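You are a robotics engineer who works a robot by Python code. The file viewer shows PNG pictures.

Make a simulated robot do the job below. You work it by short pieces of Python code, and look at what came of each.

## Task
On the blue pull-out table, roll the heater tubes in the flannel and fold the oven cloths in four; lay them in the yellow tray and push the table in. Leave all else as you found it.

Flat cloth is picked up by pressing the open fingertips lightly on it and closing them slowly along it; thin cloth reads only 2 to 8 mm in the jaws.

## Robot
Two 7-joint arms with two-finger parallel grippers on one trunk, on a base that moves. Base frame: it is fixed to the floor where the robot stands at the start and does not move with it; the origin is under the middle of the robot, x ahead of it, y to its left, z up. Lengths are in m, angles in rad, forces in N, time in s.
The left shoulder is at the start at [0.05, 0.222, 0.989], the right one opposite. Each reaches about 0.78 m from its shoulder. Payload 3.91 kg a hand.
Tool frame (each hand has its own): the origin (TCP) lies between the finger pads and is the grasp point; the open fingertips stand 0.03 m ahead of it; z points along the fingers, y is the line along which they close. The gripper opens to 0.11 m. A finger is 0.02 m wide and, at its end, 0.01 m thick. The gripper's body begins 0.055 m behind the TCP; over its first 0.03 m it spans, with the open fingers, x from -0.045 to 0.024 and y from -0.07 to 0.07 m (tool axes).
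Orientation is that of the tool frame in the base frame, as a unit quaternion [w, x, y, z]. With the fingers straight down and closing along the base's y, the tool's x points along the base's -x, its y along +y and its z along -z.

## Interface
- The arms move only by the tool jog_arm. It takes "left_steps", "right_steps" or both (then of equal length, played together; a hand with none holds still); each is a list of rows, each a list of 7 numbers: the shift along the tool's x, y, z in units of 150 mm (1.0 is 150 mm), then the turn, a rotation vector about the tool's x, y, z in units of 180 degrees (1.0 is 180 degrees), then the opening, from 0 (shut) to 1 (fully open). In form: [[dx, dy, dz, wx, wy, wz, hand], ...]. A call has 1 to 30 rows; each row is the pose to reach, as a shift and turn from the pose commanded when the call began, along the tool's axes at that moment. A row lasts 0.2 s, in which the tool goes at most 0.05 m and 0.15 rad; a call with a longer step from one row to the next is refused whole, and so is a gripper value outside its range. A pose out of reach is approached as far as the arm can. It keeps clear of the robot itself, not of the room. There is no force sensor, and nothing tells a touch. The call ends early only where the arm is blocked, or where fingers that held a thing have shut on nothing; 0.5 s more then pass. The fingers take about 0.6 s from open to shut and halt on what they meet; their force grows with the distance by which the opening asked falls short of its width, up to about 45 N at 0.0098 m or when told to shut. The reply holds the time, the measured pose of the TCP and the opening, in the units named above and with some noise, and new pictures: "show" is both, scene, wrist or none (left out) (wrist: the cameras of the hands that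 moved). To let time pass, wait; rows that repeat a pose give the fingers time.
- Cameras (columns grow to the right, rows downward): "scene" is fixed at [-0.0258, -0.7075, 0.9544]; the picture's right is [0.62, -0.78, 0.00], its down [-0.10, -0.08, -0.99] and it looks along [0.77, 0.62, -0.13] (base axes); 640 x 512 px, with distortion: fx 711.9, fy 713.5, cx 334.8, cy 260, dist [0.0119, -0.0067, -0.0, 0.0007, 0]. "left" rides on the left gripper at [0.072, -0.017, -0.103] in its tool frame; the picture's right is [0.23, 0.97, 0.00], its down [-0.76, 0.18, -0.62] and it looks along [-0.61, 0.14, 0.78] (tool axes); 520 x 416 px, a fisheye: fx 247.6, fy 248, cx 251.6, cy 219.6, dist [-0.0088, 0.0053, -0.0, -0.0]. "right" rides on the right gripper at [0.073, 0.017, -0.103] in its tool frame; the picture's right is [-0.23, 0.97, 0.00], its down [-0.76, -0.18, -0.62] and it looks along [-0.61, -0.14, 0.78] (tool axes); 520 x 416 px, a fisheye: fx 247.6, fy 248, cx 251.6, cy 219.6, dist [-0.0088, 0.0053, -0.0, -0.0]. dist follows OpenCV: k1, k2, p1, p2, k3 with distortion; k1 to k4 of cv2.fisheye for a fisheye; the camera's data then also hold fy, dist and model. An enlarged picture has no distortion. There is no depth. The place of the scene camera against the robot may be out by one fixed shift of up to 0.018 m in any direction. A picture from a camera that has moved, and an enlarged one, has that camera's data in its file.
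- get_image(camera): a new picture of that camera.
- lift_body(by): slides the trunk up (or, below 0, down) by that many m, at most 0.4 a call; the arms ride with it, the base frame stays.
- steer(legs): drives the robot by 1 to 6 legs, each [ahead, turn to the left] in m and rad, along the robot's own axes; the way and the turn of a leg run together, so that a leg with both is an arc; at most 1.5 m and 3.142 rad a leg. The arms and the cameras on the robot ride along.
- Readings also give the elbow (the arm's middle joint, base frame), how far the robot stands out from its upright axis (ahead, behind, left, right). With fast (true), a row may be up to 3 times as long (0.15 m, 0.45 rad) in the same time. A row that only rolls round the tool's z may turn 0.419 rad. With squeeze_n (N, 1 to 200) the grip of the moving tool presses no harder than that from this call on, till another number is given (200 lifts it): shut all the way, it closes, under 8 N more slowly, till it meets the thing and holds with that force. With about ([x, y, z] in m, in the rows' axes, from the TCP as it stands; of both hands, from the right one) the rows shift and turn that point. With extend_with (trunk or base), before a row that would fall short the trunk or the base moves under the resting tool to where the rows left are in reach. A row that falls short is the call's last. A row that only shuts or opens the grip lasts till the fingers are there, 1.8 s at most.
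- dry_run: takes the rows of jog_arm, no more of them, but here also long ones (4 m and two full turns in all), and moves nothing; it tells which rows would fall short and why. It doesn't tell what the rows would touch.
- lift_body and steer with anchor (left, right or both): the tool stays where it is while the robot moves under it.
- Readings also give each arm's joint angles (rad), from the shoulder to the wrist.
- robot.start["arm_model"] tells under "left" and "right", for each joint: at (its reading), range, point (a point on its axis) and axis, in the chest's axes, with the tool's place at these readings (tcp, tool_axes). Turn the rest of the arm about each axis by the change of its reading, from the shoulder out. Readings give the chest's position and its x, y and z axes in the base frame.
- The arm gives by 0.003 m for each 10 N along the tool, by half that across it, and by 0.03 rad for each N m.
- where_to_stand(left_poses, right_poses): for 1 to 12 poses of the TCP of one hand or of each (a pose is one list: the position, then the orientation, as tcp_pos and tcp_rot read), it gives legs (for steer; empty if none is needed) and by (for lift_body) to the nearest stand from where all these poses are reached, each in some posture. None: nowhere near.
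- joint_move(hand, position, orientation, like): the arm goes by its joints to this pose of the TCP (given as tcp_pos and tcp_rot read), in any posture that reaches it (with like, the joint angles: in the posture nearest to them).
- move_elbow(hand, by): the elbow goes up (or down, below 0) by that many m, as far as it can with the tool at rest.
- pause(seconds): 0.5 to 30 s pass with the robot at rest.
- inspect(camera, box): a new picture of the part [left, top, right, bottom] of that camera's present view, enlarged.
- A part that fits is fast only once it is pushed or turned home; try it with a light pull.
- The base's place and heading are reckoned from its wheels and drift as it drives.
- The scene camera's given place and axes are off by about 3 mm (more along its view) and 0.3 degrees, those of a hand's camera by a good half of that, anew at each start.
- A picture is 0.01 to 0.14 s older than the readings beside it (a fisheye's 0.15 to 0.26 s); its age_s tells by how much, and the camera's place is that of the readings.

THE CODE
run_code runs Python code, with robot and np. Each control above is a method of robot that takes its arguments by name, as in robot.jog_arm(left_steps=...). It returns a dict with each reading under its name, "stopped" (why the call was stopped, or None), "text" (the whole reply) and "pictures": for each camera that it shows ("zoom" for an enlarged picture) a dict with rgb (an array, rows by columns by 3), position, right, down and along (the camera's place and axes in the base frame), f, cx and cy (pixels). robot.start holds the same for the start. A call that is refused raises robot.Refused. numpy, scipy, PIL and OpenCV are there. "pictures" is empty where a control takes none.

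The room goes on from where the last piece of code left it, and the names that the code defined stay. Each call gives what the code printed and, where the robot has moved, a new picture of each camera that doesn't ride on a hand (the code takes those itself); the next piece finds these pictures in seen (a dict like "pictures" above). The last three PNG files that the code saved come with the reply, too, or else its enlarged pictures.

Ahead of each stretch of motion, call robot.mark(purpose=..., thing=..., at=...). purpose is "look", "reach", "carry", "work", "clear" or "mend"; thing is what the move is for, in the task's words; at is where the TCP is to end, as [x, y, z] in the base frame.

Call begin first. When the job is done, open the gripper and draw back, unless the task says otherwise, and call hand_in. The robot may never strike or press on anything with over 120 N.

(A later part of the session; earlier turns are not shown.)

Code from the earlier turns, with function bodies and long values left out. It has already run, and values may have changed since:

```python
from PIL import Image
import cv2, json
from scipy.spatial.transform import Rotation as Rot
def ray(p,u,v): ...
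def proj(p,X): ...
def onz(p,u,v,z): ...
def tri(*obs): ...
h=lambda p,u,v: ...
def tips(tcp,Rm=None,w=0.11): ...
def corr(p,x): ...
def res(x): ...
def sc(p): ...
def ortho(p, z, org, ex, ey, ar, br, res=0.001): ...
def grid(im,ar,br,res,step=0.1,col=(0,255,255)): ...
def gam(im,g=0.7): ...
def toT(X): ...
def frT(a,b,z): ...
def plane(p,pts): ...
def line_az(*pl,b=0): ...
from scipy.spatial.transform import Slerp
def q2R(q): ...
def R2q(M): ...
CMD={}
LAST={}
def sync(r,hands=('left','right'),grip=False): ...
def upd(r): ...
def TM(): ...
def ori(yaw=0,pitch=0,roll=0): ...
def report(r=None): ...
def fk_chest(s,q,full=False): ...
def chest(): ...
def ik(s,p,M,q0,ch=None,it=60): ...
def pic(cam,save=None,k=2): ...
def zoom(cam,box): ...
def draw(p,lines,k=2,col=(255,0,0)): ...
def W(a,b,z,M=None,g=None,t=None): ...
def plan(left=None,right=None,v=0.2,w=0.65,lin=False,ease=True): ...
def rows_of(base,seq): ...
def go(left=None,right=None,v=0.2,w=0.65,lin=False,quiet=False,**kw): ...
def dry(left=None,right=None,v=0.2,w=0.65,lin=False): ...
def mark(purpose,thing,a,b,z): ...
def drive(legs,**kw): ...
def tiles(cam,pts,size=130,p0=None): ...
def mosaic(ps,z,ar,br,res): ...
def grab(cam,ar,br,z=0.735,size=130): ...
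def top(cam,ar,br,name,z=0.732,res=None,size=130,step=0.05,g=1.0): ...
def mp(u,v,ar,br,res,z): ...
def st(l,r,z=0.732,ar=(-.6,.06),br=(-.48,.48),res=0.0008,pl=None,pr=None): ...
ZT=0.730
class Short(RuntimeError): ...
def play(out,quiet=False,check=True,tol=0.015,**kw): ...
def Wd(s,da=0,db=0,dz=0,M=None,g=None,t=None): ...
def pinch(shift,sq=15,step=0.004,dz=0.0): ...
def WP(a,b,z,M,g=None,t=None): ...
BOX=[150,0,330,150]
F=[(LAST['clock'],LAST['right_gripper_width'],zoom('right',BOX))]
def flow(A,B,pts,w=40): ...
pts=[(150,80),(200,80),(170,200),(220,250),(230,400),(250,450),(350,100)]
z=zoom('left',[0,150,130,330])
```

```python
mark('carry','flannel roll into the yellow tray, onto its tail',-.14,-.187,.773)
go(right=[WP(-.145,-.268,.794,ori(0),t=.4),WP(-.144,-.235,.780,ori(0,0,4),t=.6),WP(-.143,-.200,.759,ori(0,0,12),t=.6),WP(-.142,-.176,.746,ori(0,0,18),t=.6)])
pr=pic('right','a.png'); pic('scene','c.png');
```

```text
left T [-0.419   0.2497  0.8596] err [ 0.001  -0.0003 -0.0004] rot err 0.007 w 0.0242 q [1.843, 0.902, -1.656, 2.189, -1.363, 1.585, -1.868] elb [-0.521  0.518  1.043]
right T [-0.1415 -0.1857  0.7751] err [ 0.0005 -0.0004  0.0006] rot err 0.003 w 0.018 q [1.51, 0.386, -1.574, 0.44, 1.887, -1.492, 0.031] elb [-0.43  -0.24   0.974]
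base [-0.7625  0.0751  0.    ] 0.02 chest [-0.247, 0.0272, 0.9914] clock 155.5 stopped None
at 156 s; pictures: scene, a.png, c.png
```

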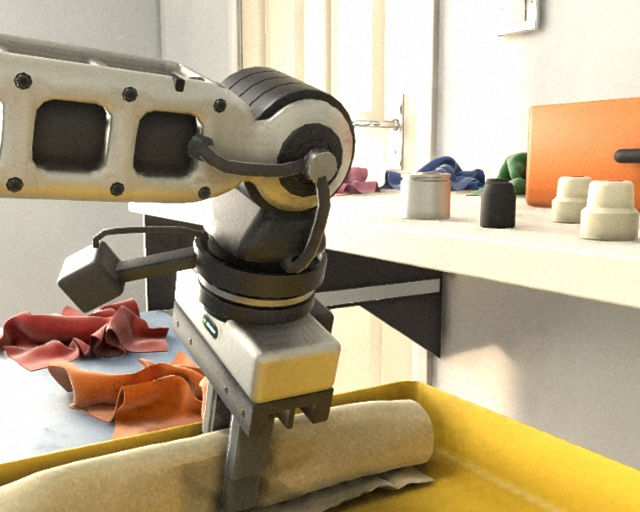

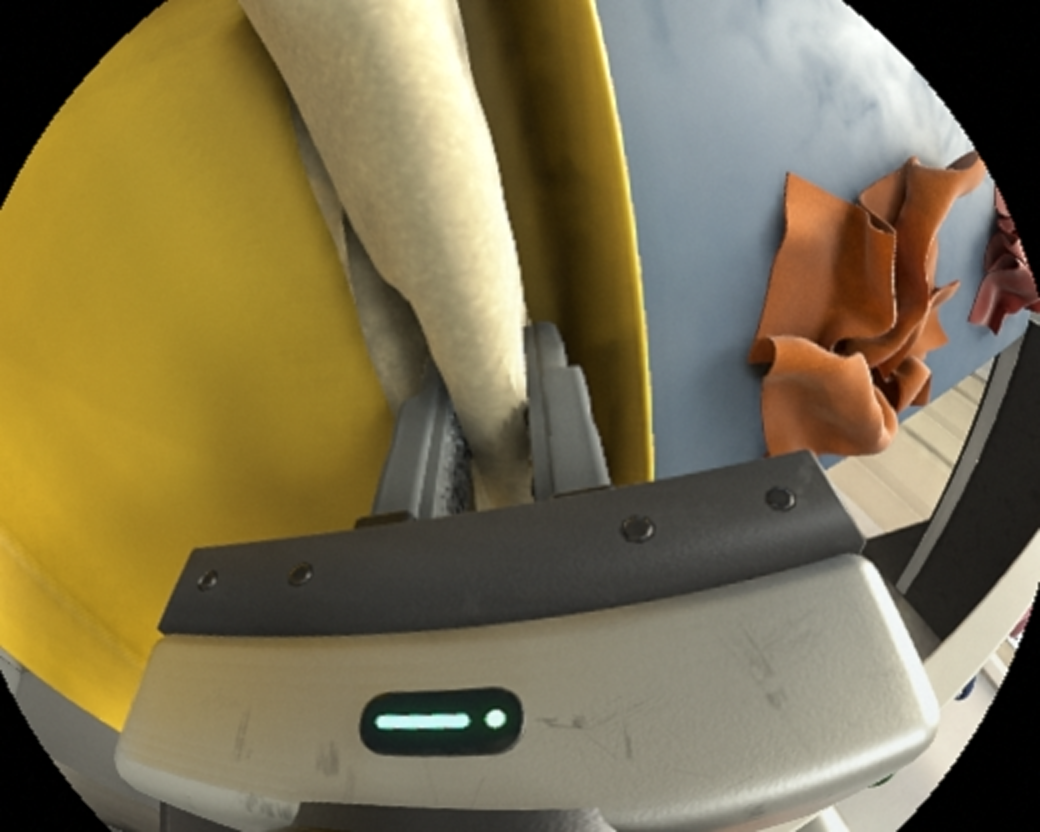

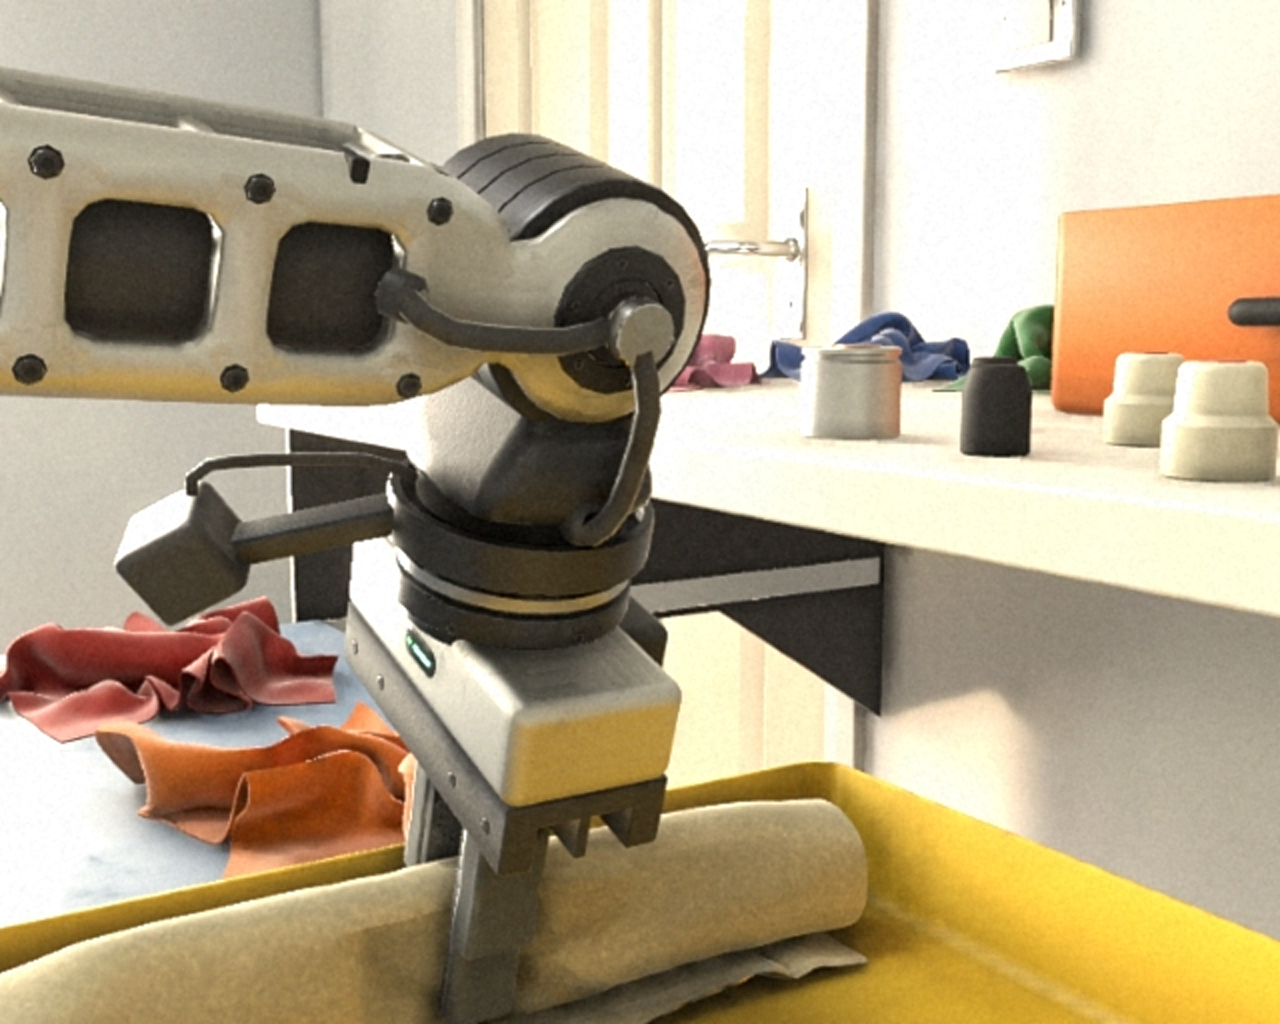

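```python
go(right=[WP(-.142,-.176,.7425,ori(0,0,18),t=.4)],quiet=True)
CMD['right'][2]=.017/.11
mark('clear','flannel roll',-.22,-.2,.92)
go(right=[WP(-.142,-.186,.7430,ori(0,0,14),g=.038,t=1.0),WP(-.142,-.199,.7435,ori(0,0,8),g=.064,t=1.0)],lin=True)
pic('scene','c.png')
go(right=[WP(-.145,-.205,.79,ori(0,0,5),t=.6),W(-.20,-.23,.95,ori(0,5))])
B1=top('right',(-.33,.06),(-.44,-.10),'a.png',z=ZT+.012,size=160,step=.025,res=.0004); z=zoom('scene',[200,360,520,512]); Image.fromarray(z['rgb']).resize((1280,1024)).save('b.png')
```

```text
left T [-0.419   0.2497  0.8596] err [ 0.001  -0.0003 -0.0004] rot err 0.007 w 0.0242 q [1.845, 0.902, -1.656, 2.189, -1.36, 1.587, -1.868] elb [-0.521  0.518  1.043]
right T [-0.1418 -0.2028  0.7732] err [ 0.0002  0.0004 -0.    ] rot err 0.006 w 0.064 q [1.567, 0.391, -1.759, 0.511, 1.874, -1.456, 0.098] elb [-0.43  -0.243  0.986]
base [-0.7625  0.0751  0.    ] 0.02 chest [-0.2471, 0.0272, 0.9905] clock 158.9 stopped None
left T [-0.4189  0.2498  0.8594] err [ 0.0011 -0.0002 -0.0006] rot err 0.007 w 0.0242 q [1.841, 0.902, -1.658, 2.189, -1.363, 1.583, -1.868] elb [-0.521  0.518  1.044]
right T [-0.2001 -0.23    0.9505] err [-0.0001 -0.      0.0005] rot err 0.004 w 0.0642 q [1.955, 0.679, -1.756, 1.072, 1.77, -1.684, 0.387] elb [-0.485 -0.319  1.08 ]
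base [-0.7624  0.0751  0.    ] 0.02 chest [-0.2468, 0.0271, 0.9918] clock 160.8 stopped None
a.png res 0.0004 a=0.0600-v*res b=-0.1000-u*res
at 161 s; pictures: scene, c.png, a.png, b.png
```

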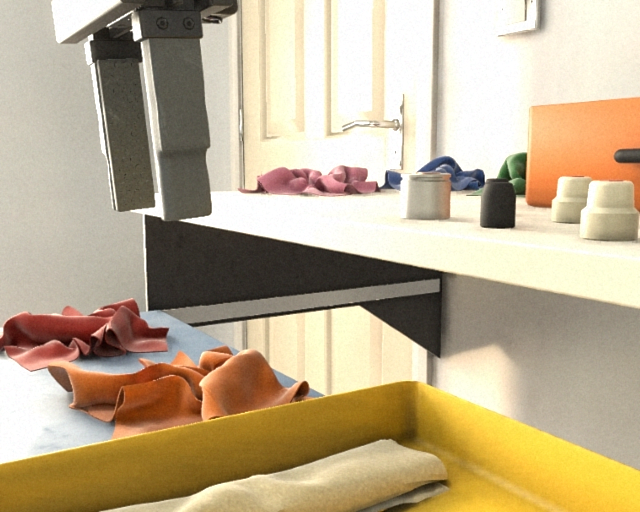

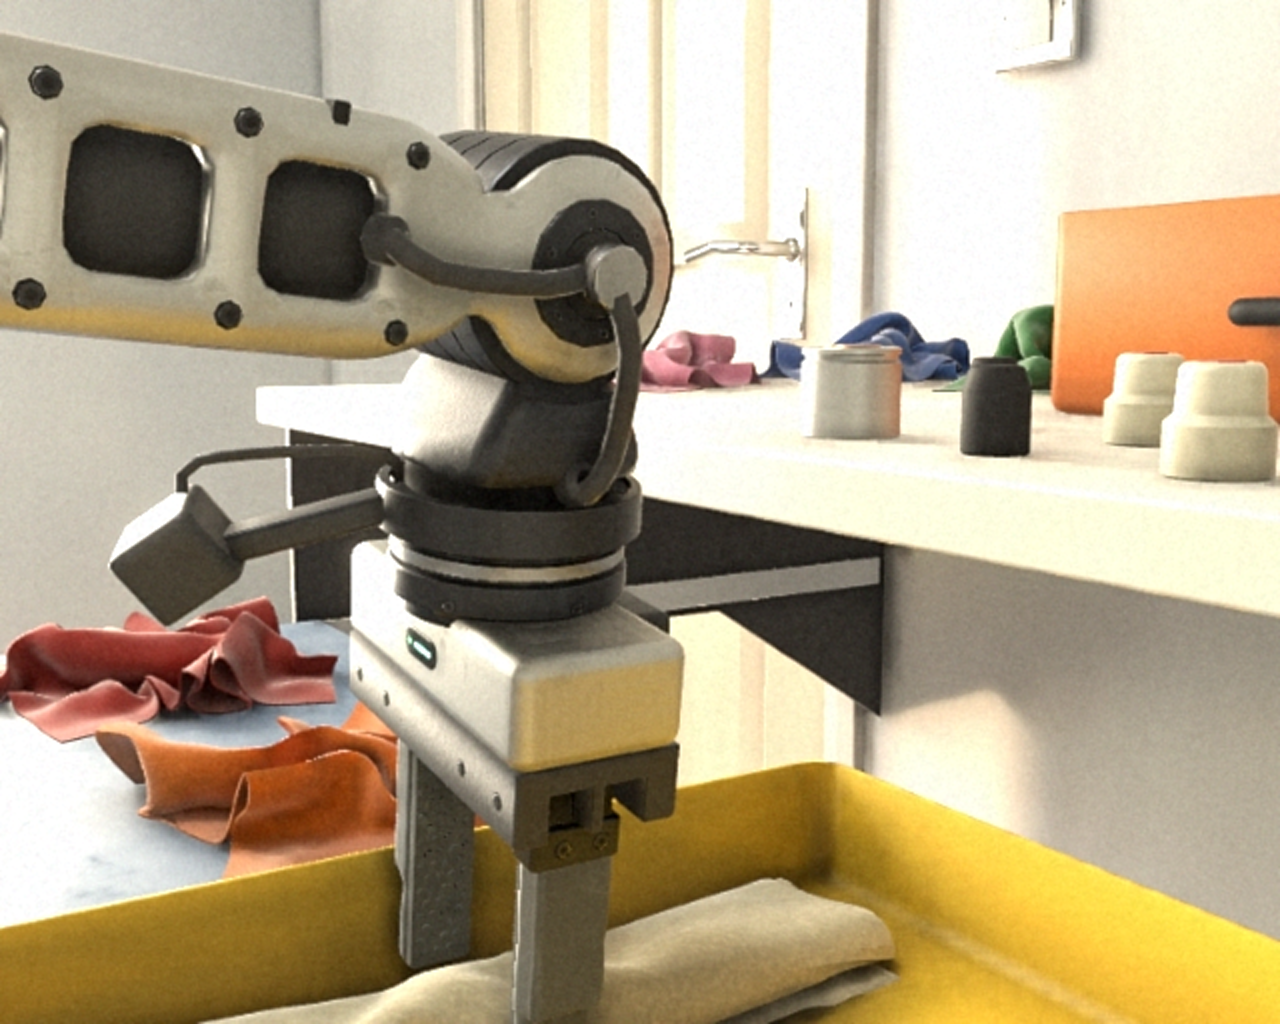

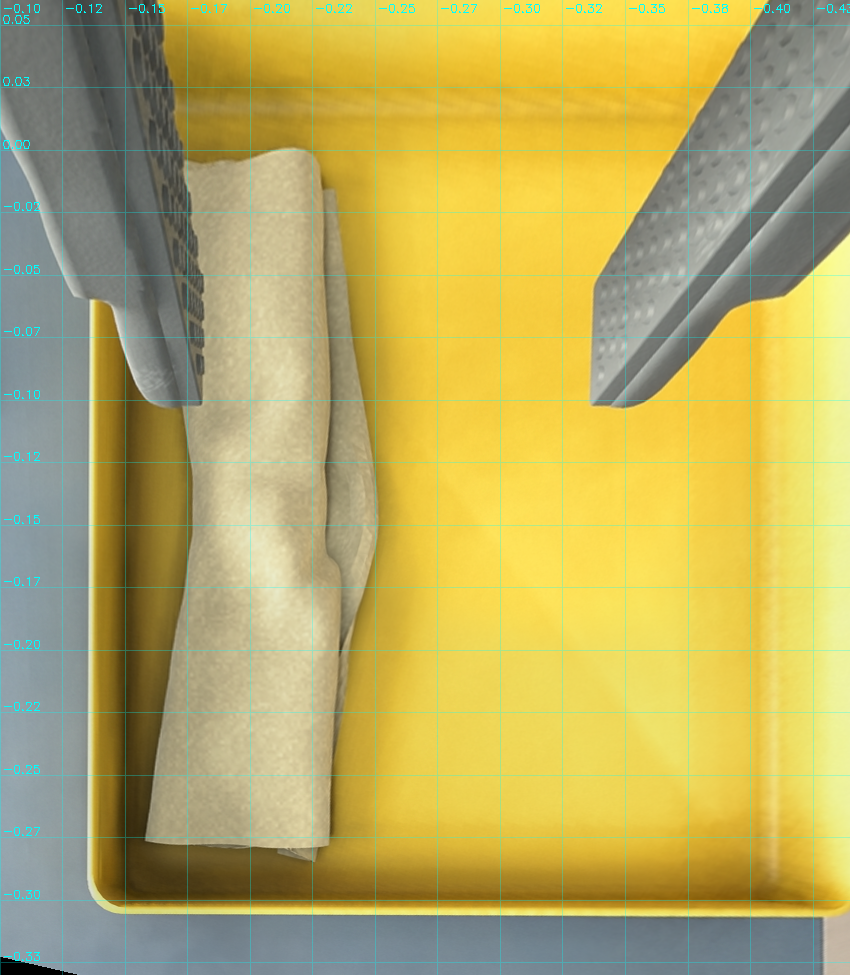

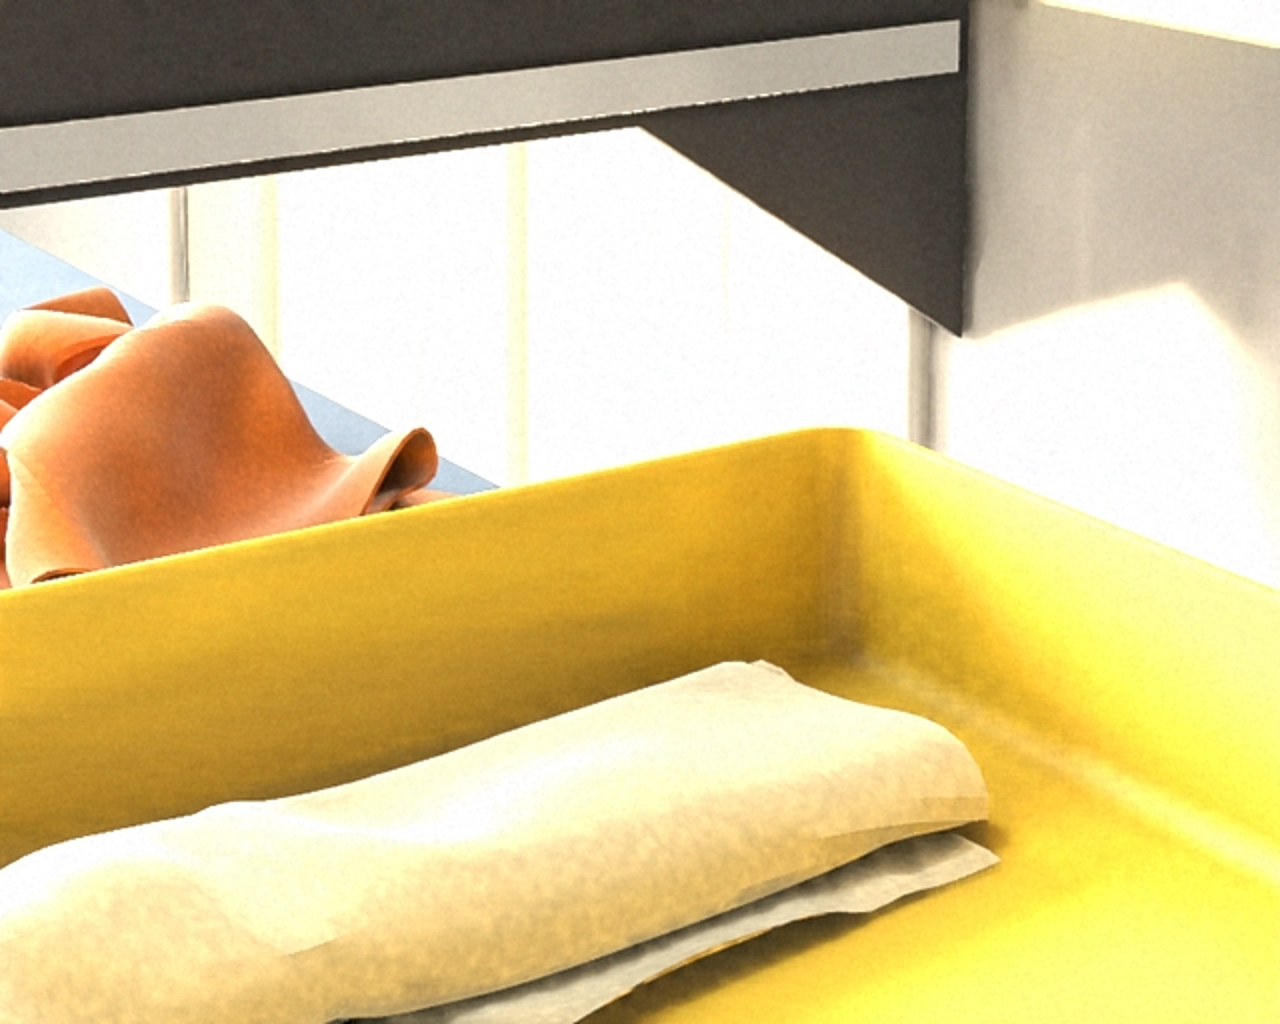

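```python
A1=top('left',(-.54,-.22),(.15,.47),'a.png',z=ZT+.002,size=140,step=.025,res=.0003)
```

```text
a.png res 0.0003 a=-0.2200-v*res b=0.4700-u*res
at 161 s; pictures: a.png
```

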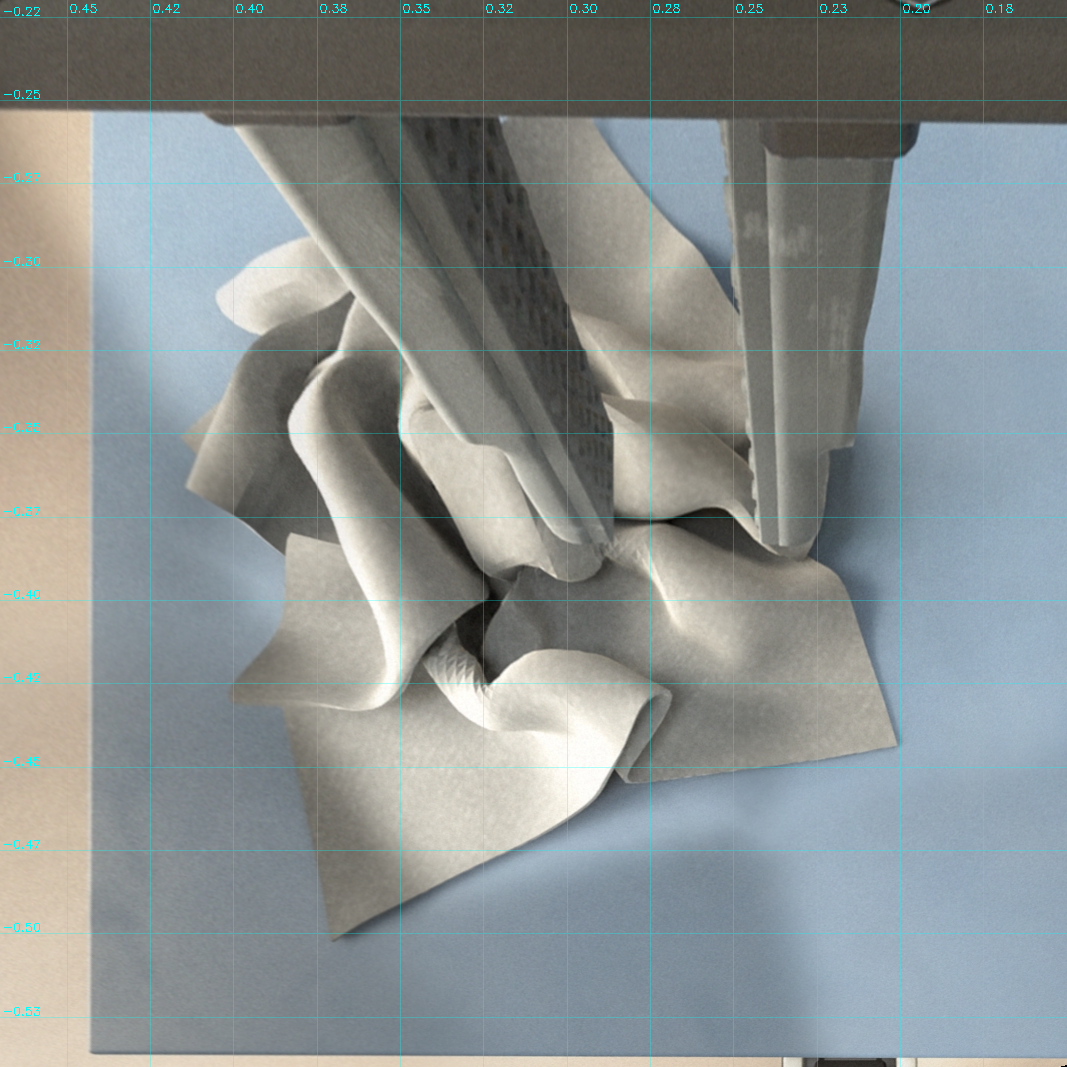

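```python
def corner_pose(a,b,yaw,side,op=.022,cover=.009,w=.008):
    """side=+1: the cloth extends to the hand's left (+y) from this corner; -1: to its right"""
    t=np.radians(yaw); u=side*np.array([-np.sin(t),np.cos(t)]); wv=np.array([np.cos(t),np.sin(t)])
    return np.array([a,b])+u*(cover+op/2)+wv*w,u
cl,ul=corner_pose(-.5023,.3704,18,-1); cr,ur=corner_pose(-.4438,.2009,12,1); print(cl,cr)
mark('reach','corner of the grey oven cloth',cl[0],cl[1],.759)
go(left=[W(cl[0]+.01,cl[1]-.01,.82,ori(18),.022),W(*cl,.785,t=.4),W(*cl,.7592,t=.4)],right=[W(-.33,-.05,.92,ori(8),.022),W(-.39,.03,.88),W(-.41,.07,.86,ori(12))])
pinch({'left':tuple(ul*.008)})
pl=pic('left','a.png')
B1=top('right',(-.54,-.30),(.15,.39),'b.png',z=ZT+.002,size=140,step=.025,res=.0003)
```

```text
[-0.4885  0.3539] [-0.4401  0.2221]
left T [-0.4866  0.354   0.7616] err [0.0019 0.0001 0.0024] rot err 0.007 w 0.0209 q [1.635, 1.419, -1.824, 2.445, -1.714, 1.445, -1.799] elb [-0.65   0.589  0.991]
right T [-0.4106  0.0697  0.8599] err [-0.0006 -0.0003 -0.0001] rot err 0.008 w 0.0218 q [1.922, 0.291, -1.738, 1.881, 1.874, -1.419, 1.335] elb [-0.439 -0.214  1.089]
base [-0.7625  0.0751  0.    ] 0.02 chest [-0.2473, 0.0271, 0.992] clock 163.4 stopped None
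left T [-0.484   0.3465  0.7615] err [0.0021 0.0003 0.0023] rot err 0.011 w 0.0 q [1.63, 1.384, -1.819, 2.447, -1.719, 1.443, -1.763] elb [-0.64   0.586  0.991]
right T [-0.4104  0.0698  0.8602] err [-0.0004 -0.0002  0.0002] rot err 0.005 w 0.0218 q [1.922, 0.293, -1.735, 1.881, 1.874, -1.419, 1.326] elb [-0.439 -0.214  1.089]
base [-0.7625  0.0751  0.    ] 0.02 chest [-0.2473, 0.0271, 0.9919] clock 164.9 stopped None
b.png res 0.0003 a=-0.3000-v*res b=0.3900-u*res
at 165 s; pictures: scene, a.png, b.png
```

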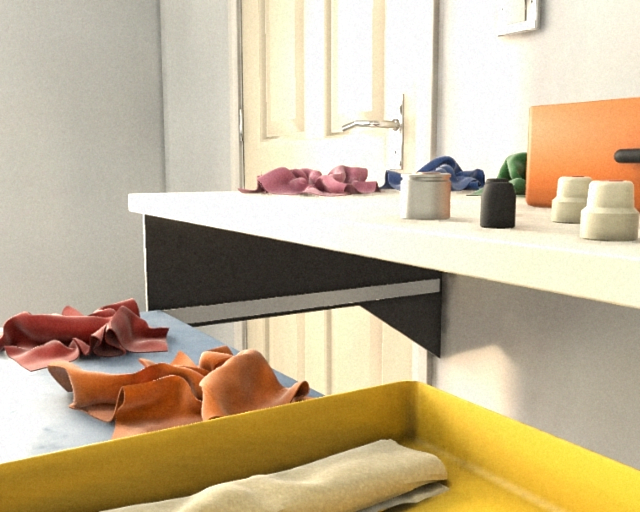

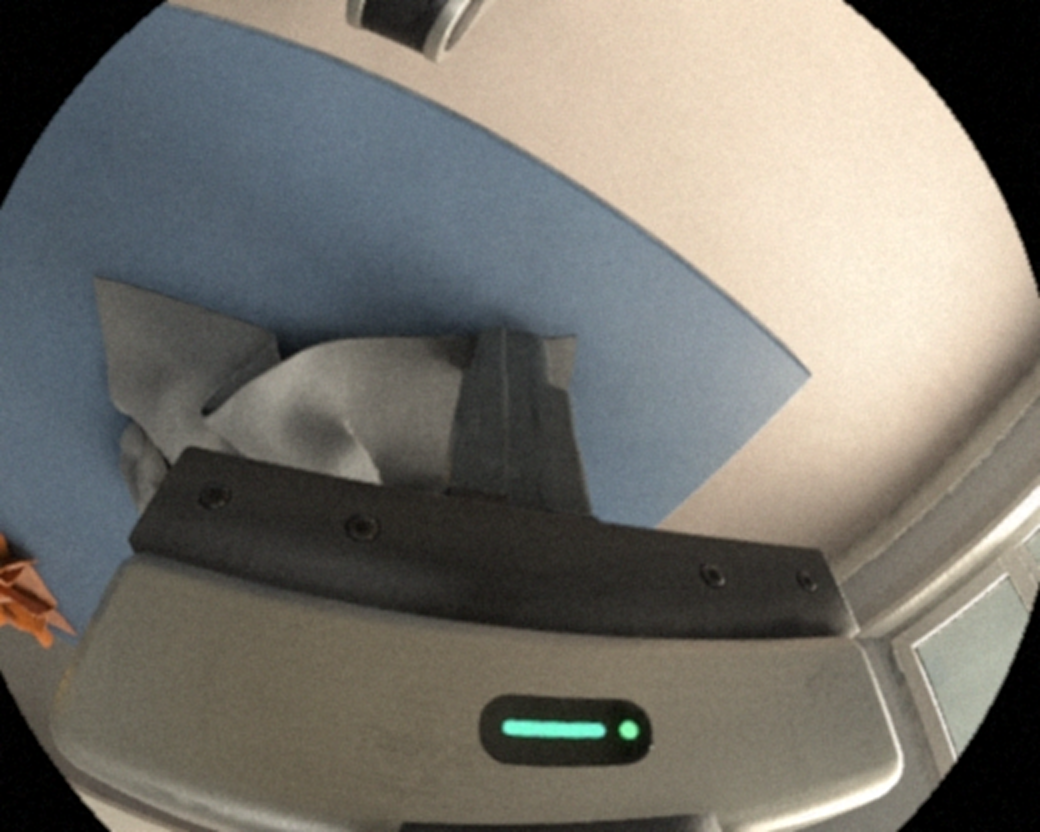

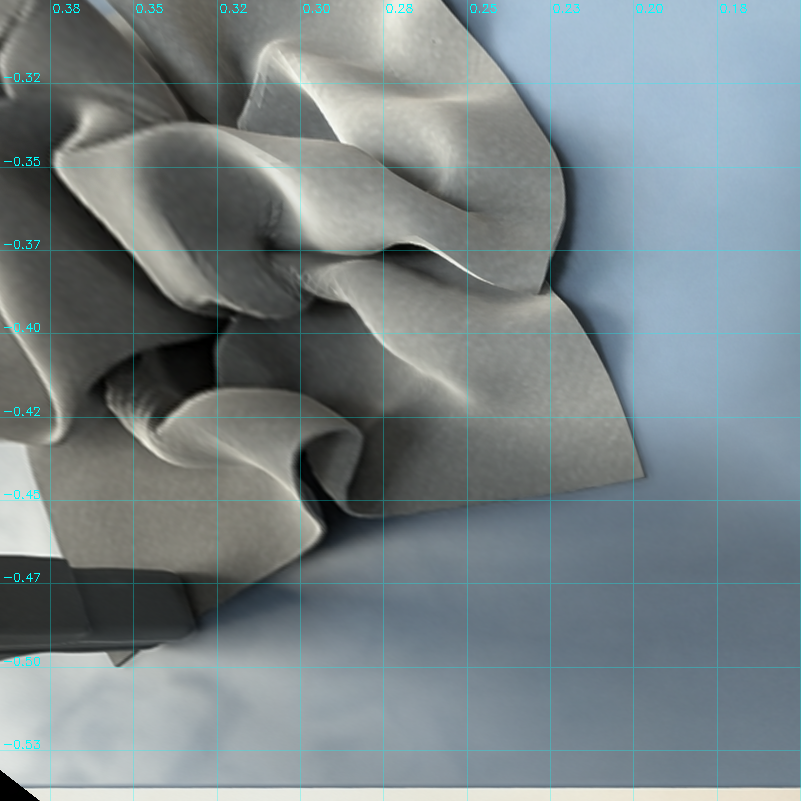

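```python
def tilt(s):
    M=q2R(LAST[s+'_tcp_rot']); return np.round([M[2,0],M[2,1]],4), np.round(Rot.from_matrix(CMD[s][1].T@M).as_rotvec(),4)
print(tilt('left'),tilt('right'))
A1=top('left',(-.53,-.41),(.28,.42),'a.png',z=ZT+.002,size=140,step=.01,res=.00015)
z=zoom('right',[380,120,520,260]); Image.fromarray(z['rgb']).resize((1040,1040)).save('b.png')
```

```text
(array([-0.008 ,  0.0061]), array([-0.006 , -0.008 ,  0.0038])) (array([-0.0002, -0.004 ]), array([ 0.004 , -0.0002, -0.0028]))
a.png res 0.00015 a=-0.4100-v*res b=0.4200-u*res
at 165 s; pictures: a.png, b.png
```

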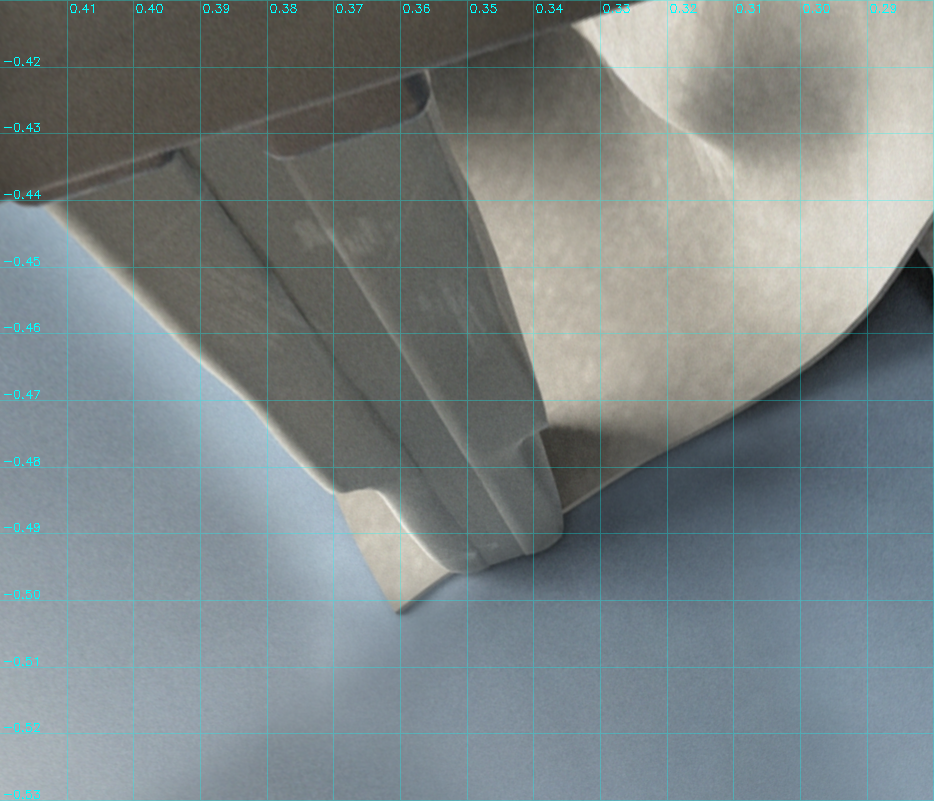

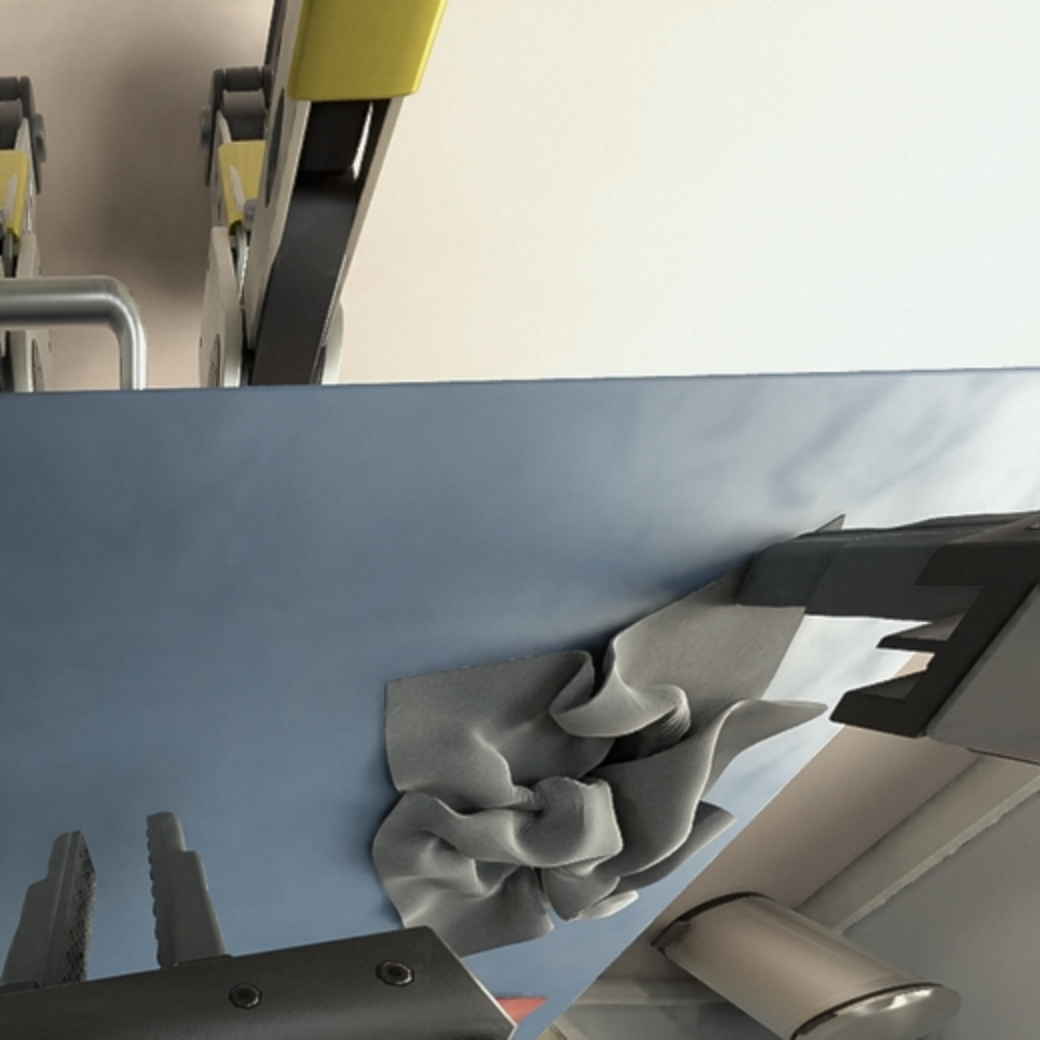

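```python
cl,ul=corner_pose(-.5017,.3605,27,-1,op=.040,cover=.010,w=.009); print(cl)
mark('mend','corner of the grey oven cloth: pinch again',cl[0],cl[1],.759)
go(left=[Wd('left',dz=.012,t=.2),W(cl[0]-.001,cl[1],.772,ori(27),g=.040,t=.6),W(cl[0]-.001,cl[1],.7590,t=.4)],quiet=True)
pinch({'left':tuple(ul*.006)},sq=20); print(tilt('left'))
pl=pic('left','a.png')
```

```text
[-0.4801  0.3379]
left T [-0.477   0.3333  0.7616] err [0.0013 0.0007 0.0026] rot err 0.006 w 0.0024 q [1.655, 1.314, -1.843, 2.429, -1.709, 1.431, -1.552] elb [-0.62   0.58   0.994]
right T [-0.4104  0.0698  0.8603] err [-0.0004 -0.0002  0.0003] rot err 0.005 w 0.0218 q [1.922, 0.293, -1.735, 1.881, 1.874, -1.419, 1.326] elb [-0.439 -0.214  1.089]
base [-0.7625  0.0751  0.    ] 0.02 chest [-0.2473, 0.0271, 0.9918] clock 171.8 stopped None
(array([-0.0061,  0.0016]), array([-0.0016, -0.0061,  0.0007]))
at 172 s; pictures: scene, a.png
```

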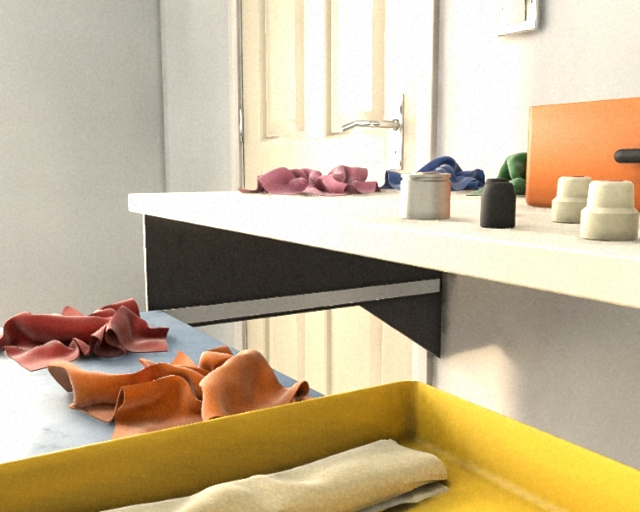

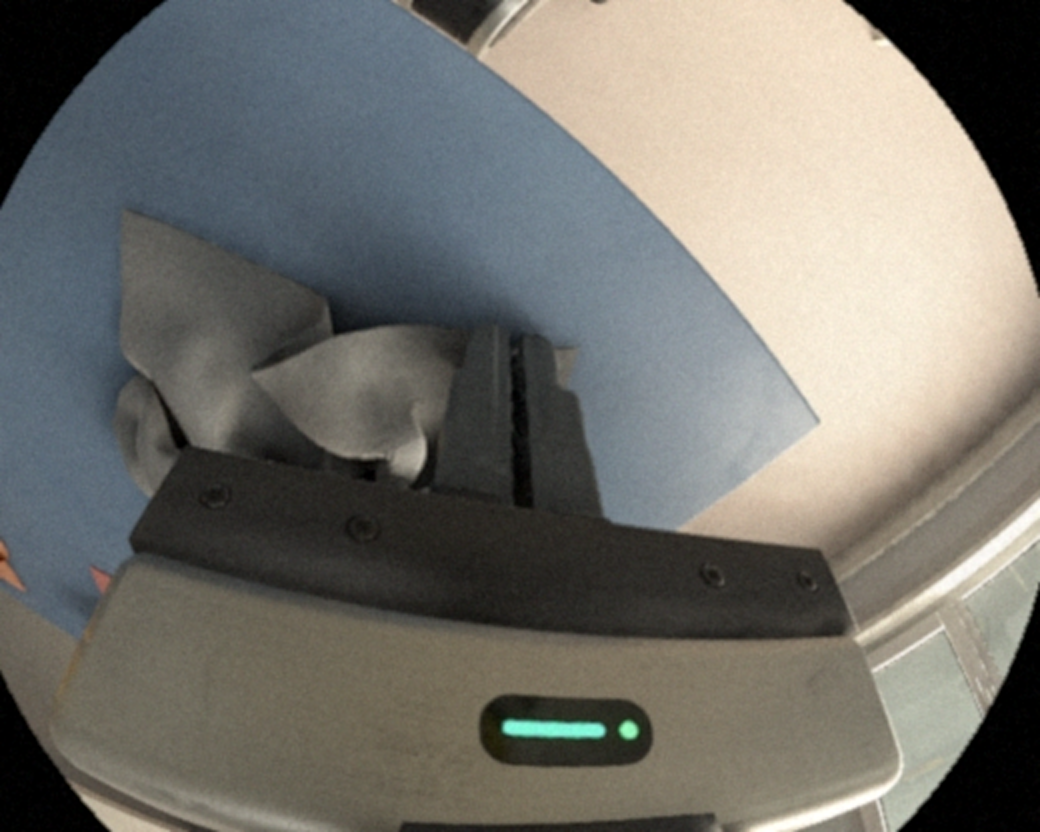

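```python
cr,ur=corner_pose(-.4438,.2009,12,1,op=.040,cover=.010,w=.009); print(cr)
mark('reach','second corner of the grey oven cloth',cr[0],cr[1],.759)
go(left=[WP(-.478,.362,.75,ori(15,0,-22),t=.8),None],right=[W(-.425,.14,.83,ori(12),.04),W(cr[0],cr[1]-.002,.795,t=.8)])
B1=top('right',(-.50,-.36),(.15,.32),'b.png',z=ZT+.002,size=140,step=.01,res=.0002)
```

```text
[-0.4412  0.2321]
left T [-0.4758  0.3733  0.7787] err [0.0022 0.     0.0009] rot err 0.007 w 0.0024 q [1.656, 1.66, -1.799, 2.279, -1.351, 1.25, -2.325] elb [-0.721  0.595  0.987]
right T [-0.4417  0.2304  0.7949] err [-0.0005  0.0003 -0.0001] rot err 0.005 w 0.0396 q [1.785, -0.264, -1.787, 1.449, 1.813, -1.333, 1.449] elb [-0.437 -0.051  1.048]
base [-0.7625  0.0751  0.    ] 0.02 chest [-0.2471, 0.0272, 0.9921] clock 174.0 stopped None
b.png res 0.0002 a=-0.3600-v*res b=0.3200-u*res
at 174 s; pictures: scene, b.png
```

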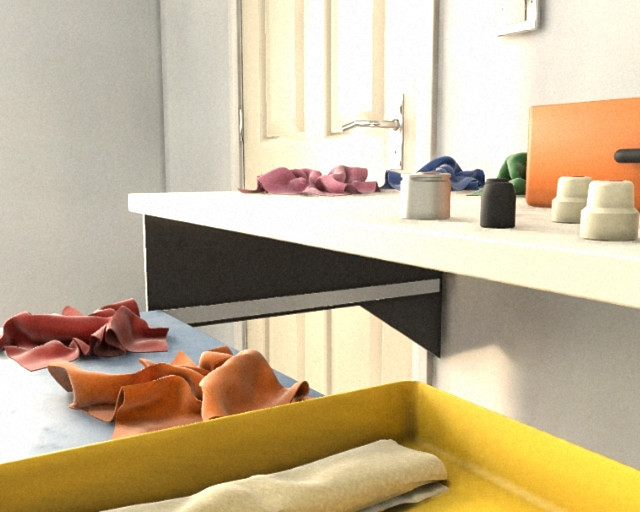

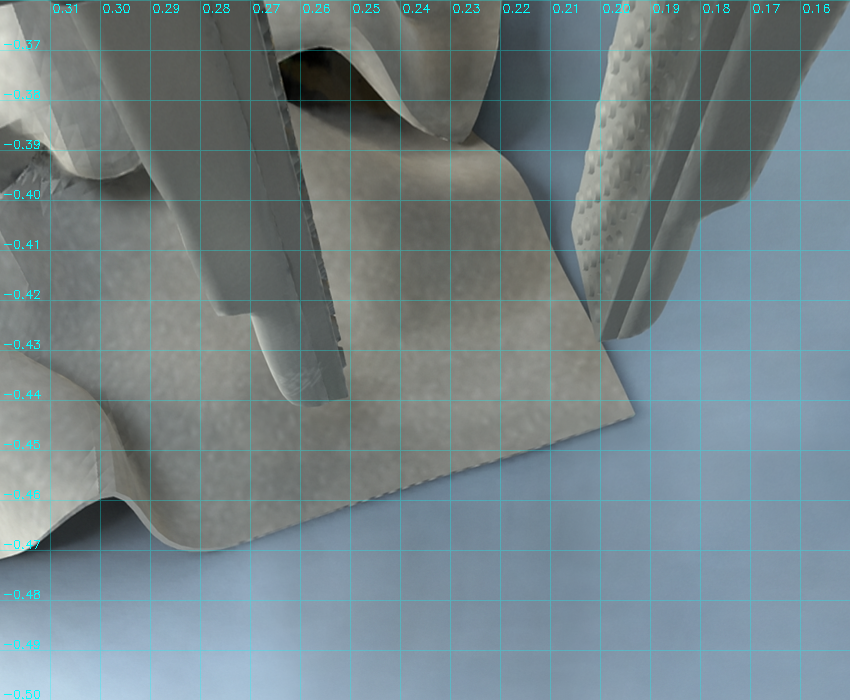

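```python
_plan=plan
def plan(left=None,right=None,v=0.2,w=0.65,lin=False,ease=True):
    out=_plan(left,right,v,w,lin)
    big=False
    for s,seq in out.items():
        prev=seq[-2] if len(seq)>1 else CMD[s]
        if np.linalg.norm(seq[-1][0]-prev[0])>0.012 or Rot.from_matrix(seq[-1][1]@prev[1].T).magnitude()>0.05: big=True
    if big and ease:
        for s,seq in out.items():
            prev=seq[-2] if len(seq)>1 else CMD[s]; last=seq[-1]; f=0.8
            mid=[prev[0]+(last[0]-prev[0])*f,Slerp([0,1],Rot.from_matrix([prev[1],last[1]]))(f).as_matrix(),last[2]]
            seq.insert(len(seq)-1,mid)
    return out
cr,ur=corner_pose(-.4435,.195,20,1,op=.040,cover=.010,w=.009); print(cr)
go(right=[W(*cr,.775,ori(20),t=.4),W(*cr,.7590,t=.4)],quiet=True)
pinch({'right':tuple(ur*.004)},sq=20); print(tilt('right'))
assert LAST['right_gripper_width']>.0012
mark('carry','grey oven cloth: lift and spread it',-.40,-.02,1.04)
go(left=[WP(-.47,.365,.83,ori(10,5,-12)),WP(-.43,.29,.95,ori(3,15,-3)),WP(-.40,.135,1.01,ori(0,20,0))],
   right=[WP(-.445,.215,.82,ori(15,5,0)),WP(-.425,.135,.95,ori(5,15,3)),WP(-.40,-.025,1.01,ori(0,20,0))],v=.16)
pl=pic('left','a.png'); pr=pic('right','b.png')
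```

```text
[-0.4453  0.2263]
STOPPED stopped in row 8 (right hand): the held thing left the tool; the commanded pose is now the measured one ['stopped in row 8 (right hand): the held thing left the tool; the commanded pose is now the measured one'] {'right': np.float64(0.0030676580649265785)}
left T [-0.4759  0.3733  0.7785] err [0.0021 0.0001 0.0007] rot err 0.007 w 0.0024 q [1.656, 1.66, -1.799, 2.279, -1.351, 1.25, -2.325] elb [-0.721  0.595  0.987]
right T [-0.4463  0.2295  0.762 ] err [ 0.0004 -0.0005  0.003 ] rot err 0.006 w 0.0086 q [1.716, -0.274, -1.831, 1.454, 1.751, -1.299, 1.339] elb [-0.434 -0.048  1.028]
base [-0.7625  0.0751  0.    ] 0.02 chest [-0.2471, 0.0272, 0.992] clock 179.5 stopped stopped in row 8 (right hand): the held thing left the tool; the commanded pose is now the measured one
Traceback (most recent call last):
  File "code56", line 17, in <module>
    pinch({'right':tuple(ur*.004)},sq=20); print(tilt('right'))
    ~~~~~^^^^^^^^^^^^^^^^^^^^^^^^^^^^^^^^
  File "code27", line 14, in pinch
    return play(out,squeeze_n=sq)
  File "code21", line 17, in play
    print('STOPPED',r['stopped'],extra,errs); report(); sync(r,list(out)); raise Short('stopped')
                                                                           ^^^^^^^^^^^^^^^^^^^^^^
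Short: stopped
at 179 s; pictures: scene
```

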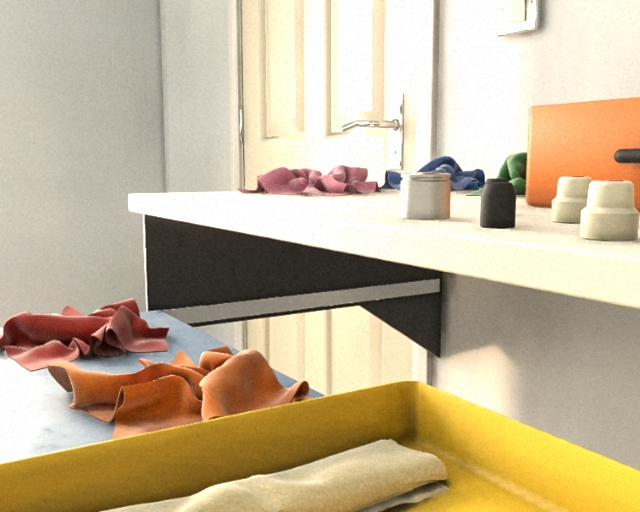

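```python
z=zoom('right',[170,110,330,270]); Image.fromarray(z['rgb']).resize((1040,1040)).save('a.png')
z=zoom('left',[40,80,300,290]); Image.fromarray(z['rgb']).resize((1040,1040)).save('b.png')
```

```text
at 179 s; pictures: a.png, b.png
```

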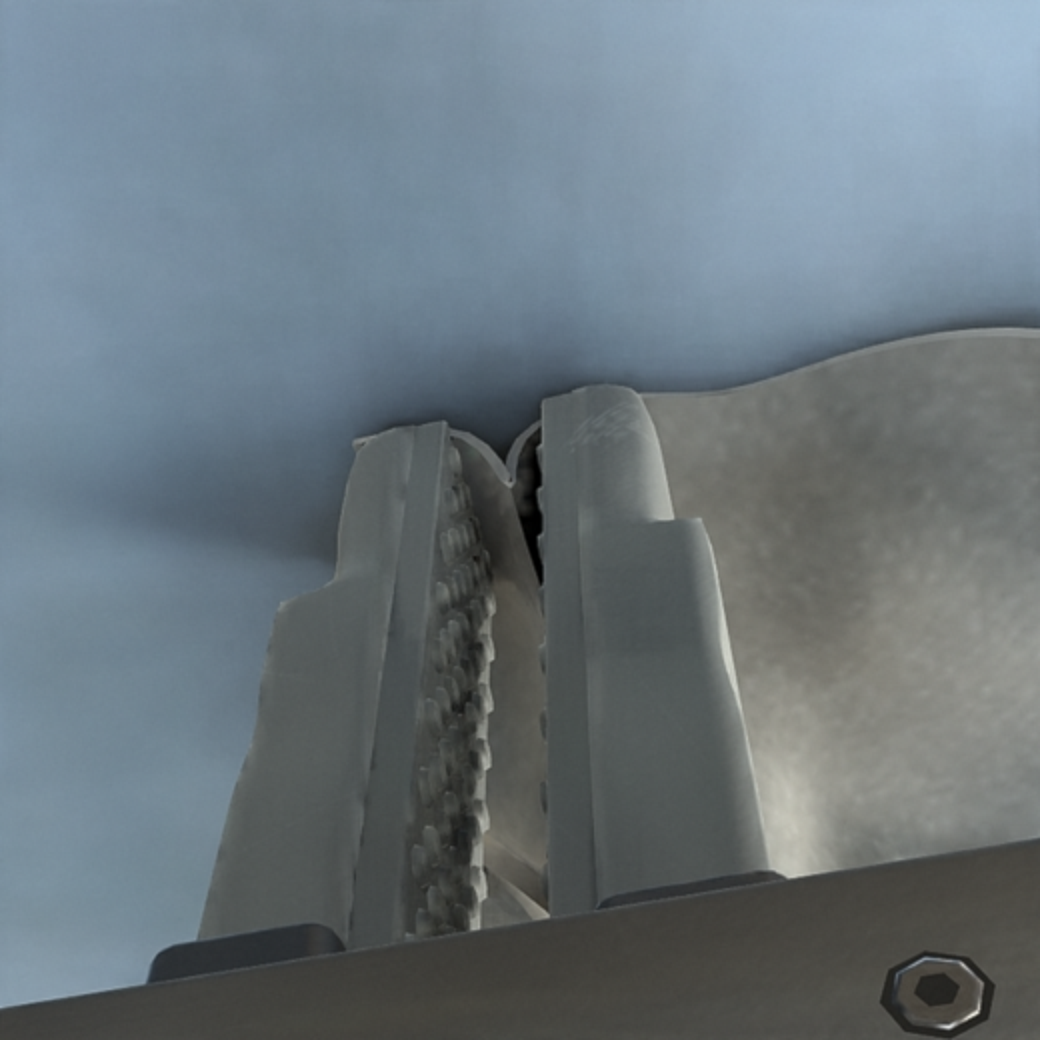

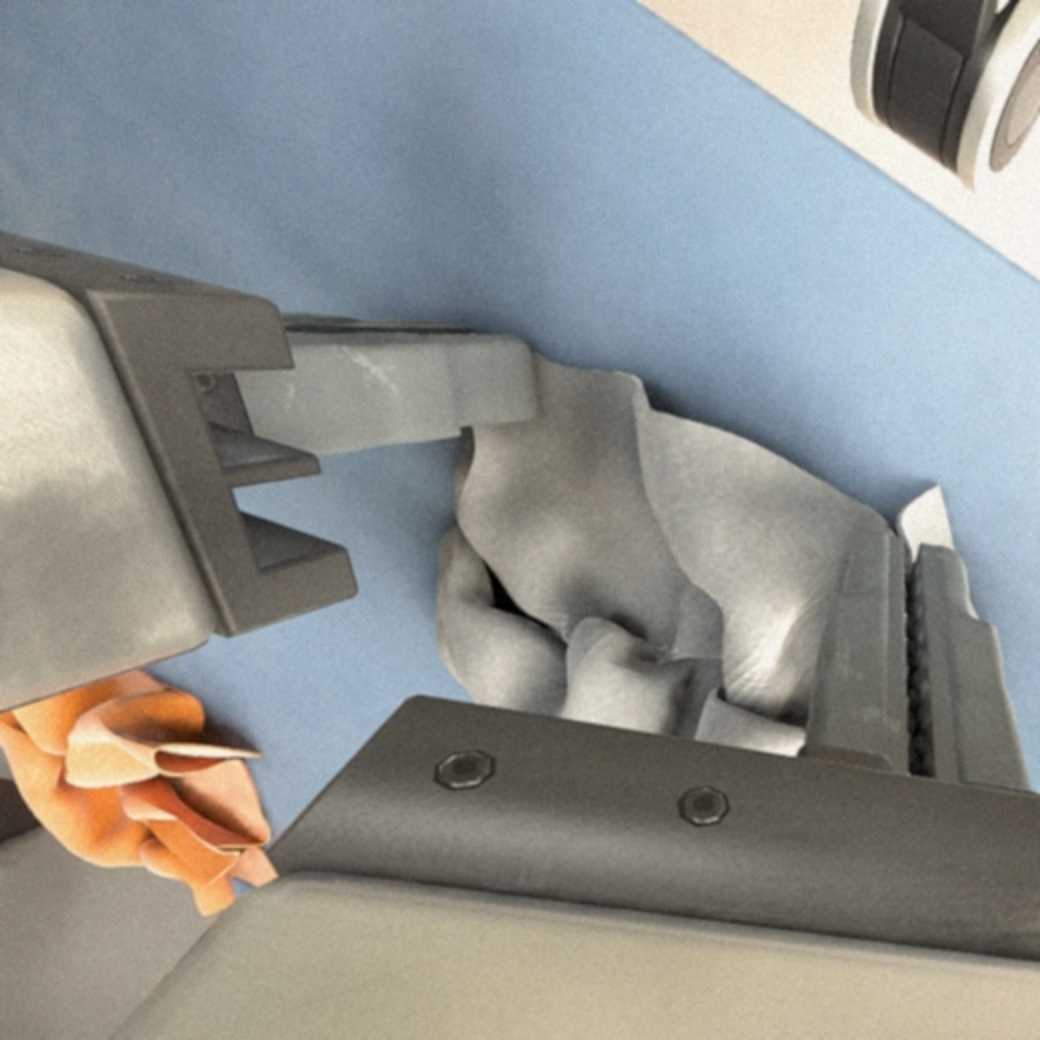

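```python
go(right=[Wd('right',dz=-.002,g=0,t=.2),Wd('right',dz=-.0015,g=0,t=.6)],squeeze_n=20)
assert .0012<LAST['right_gripper_width']<.006
mark('carry','grey oven cloth: lift and spread it',-.40,-.02,1.04)
go(left=[WP(-.47,.365,.83,ori(10,5,-12)),WP(-.43,.29,.95,ori(3,15,-3)),WP(-.40,.135,1.01,ori(0,20,0))],
   right=[WP(-.445,.215,.82,ori(15,5,0)),WP(-.425,.135,.95,ori(5,15,3)),WP(-.40,-.025,1.01,ori(0,20,0))],v=.16)
pl=pic('left','a.png'); pr=pic('right','b.png')
```

```text
left T [-0.476   0.3732  0.7785] err [ 0.002  -0.      0.0007] rot err 0.007 w 0.0024 q [1.655, 1.66, -1.799, 2.279, -1.351, 1.248, -2.325] elb [-0.721  0.595  0.987]
right T [-0.4463  0.2296  0.7617] err [-0.      0.0001  0.0012] rot err 0.003 w 0.0024 q [1.716, -0.274, -1.833, 1.456, 1.747, -1.295, 1.34] elb [-0.434 -0.048  1.027]
base [-0.7624  0.0751  0.    ] 0.02 chest [-0.2473, 0.0271, 0.9921] clock 180.5 stopped None
left T [-0.4092  0.1343  1.0379] err [ 0.0011 -0.0007 -0.0003] rot err 0.007 w 0.0024 q [2.178, 0.473, -1.41, 1.937, -1.258, 1.742, -1.63] elb [-0.491  0.415  1.152]
right T [-0.4106 -0.0251  1.0374] err [-0.0004 -0.0001 -0.0008] rot err 0.006 w 0.0024 q [2.236, 0.621, -1.47, 2.011, 1.927, -1.71, 1.435] elb [-0.514 -0.305  1.151]
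base [-0.7624  0.0751  0.    ] 0.02 chest [-0.247, 0.0272, 0.9927] clock 184.0 stopped None
at 185 s; pictures: scene, a.png, b.png
```

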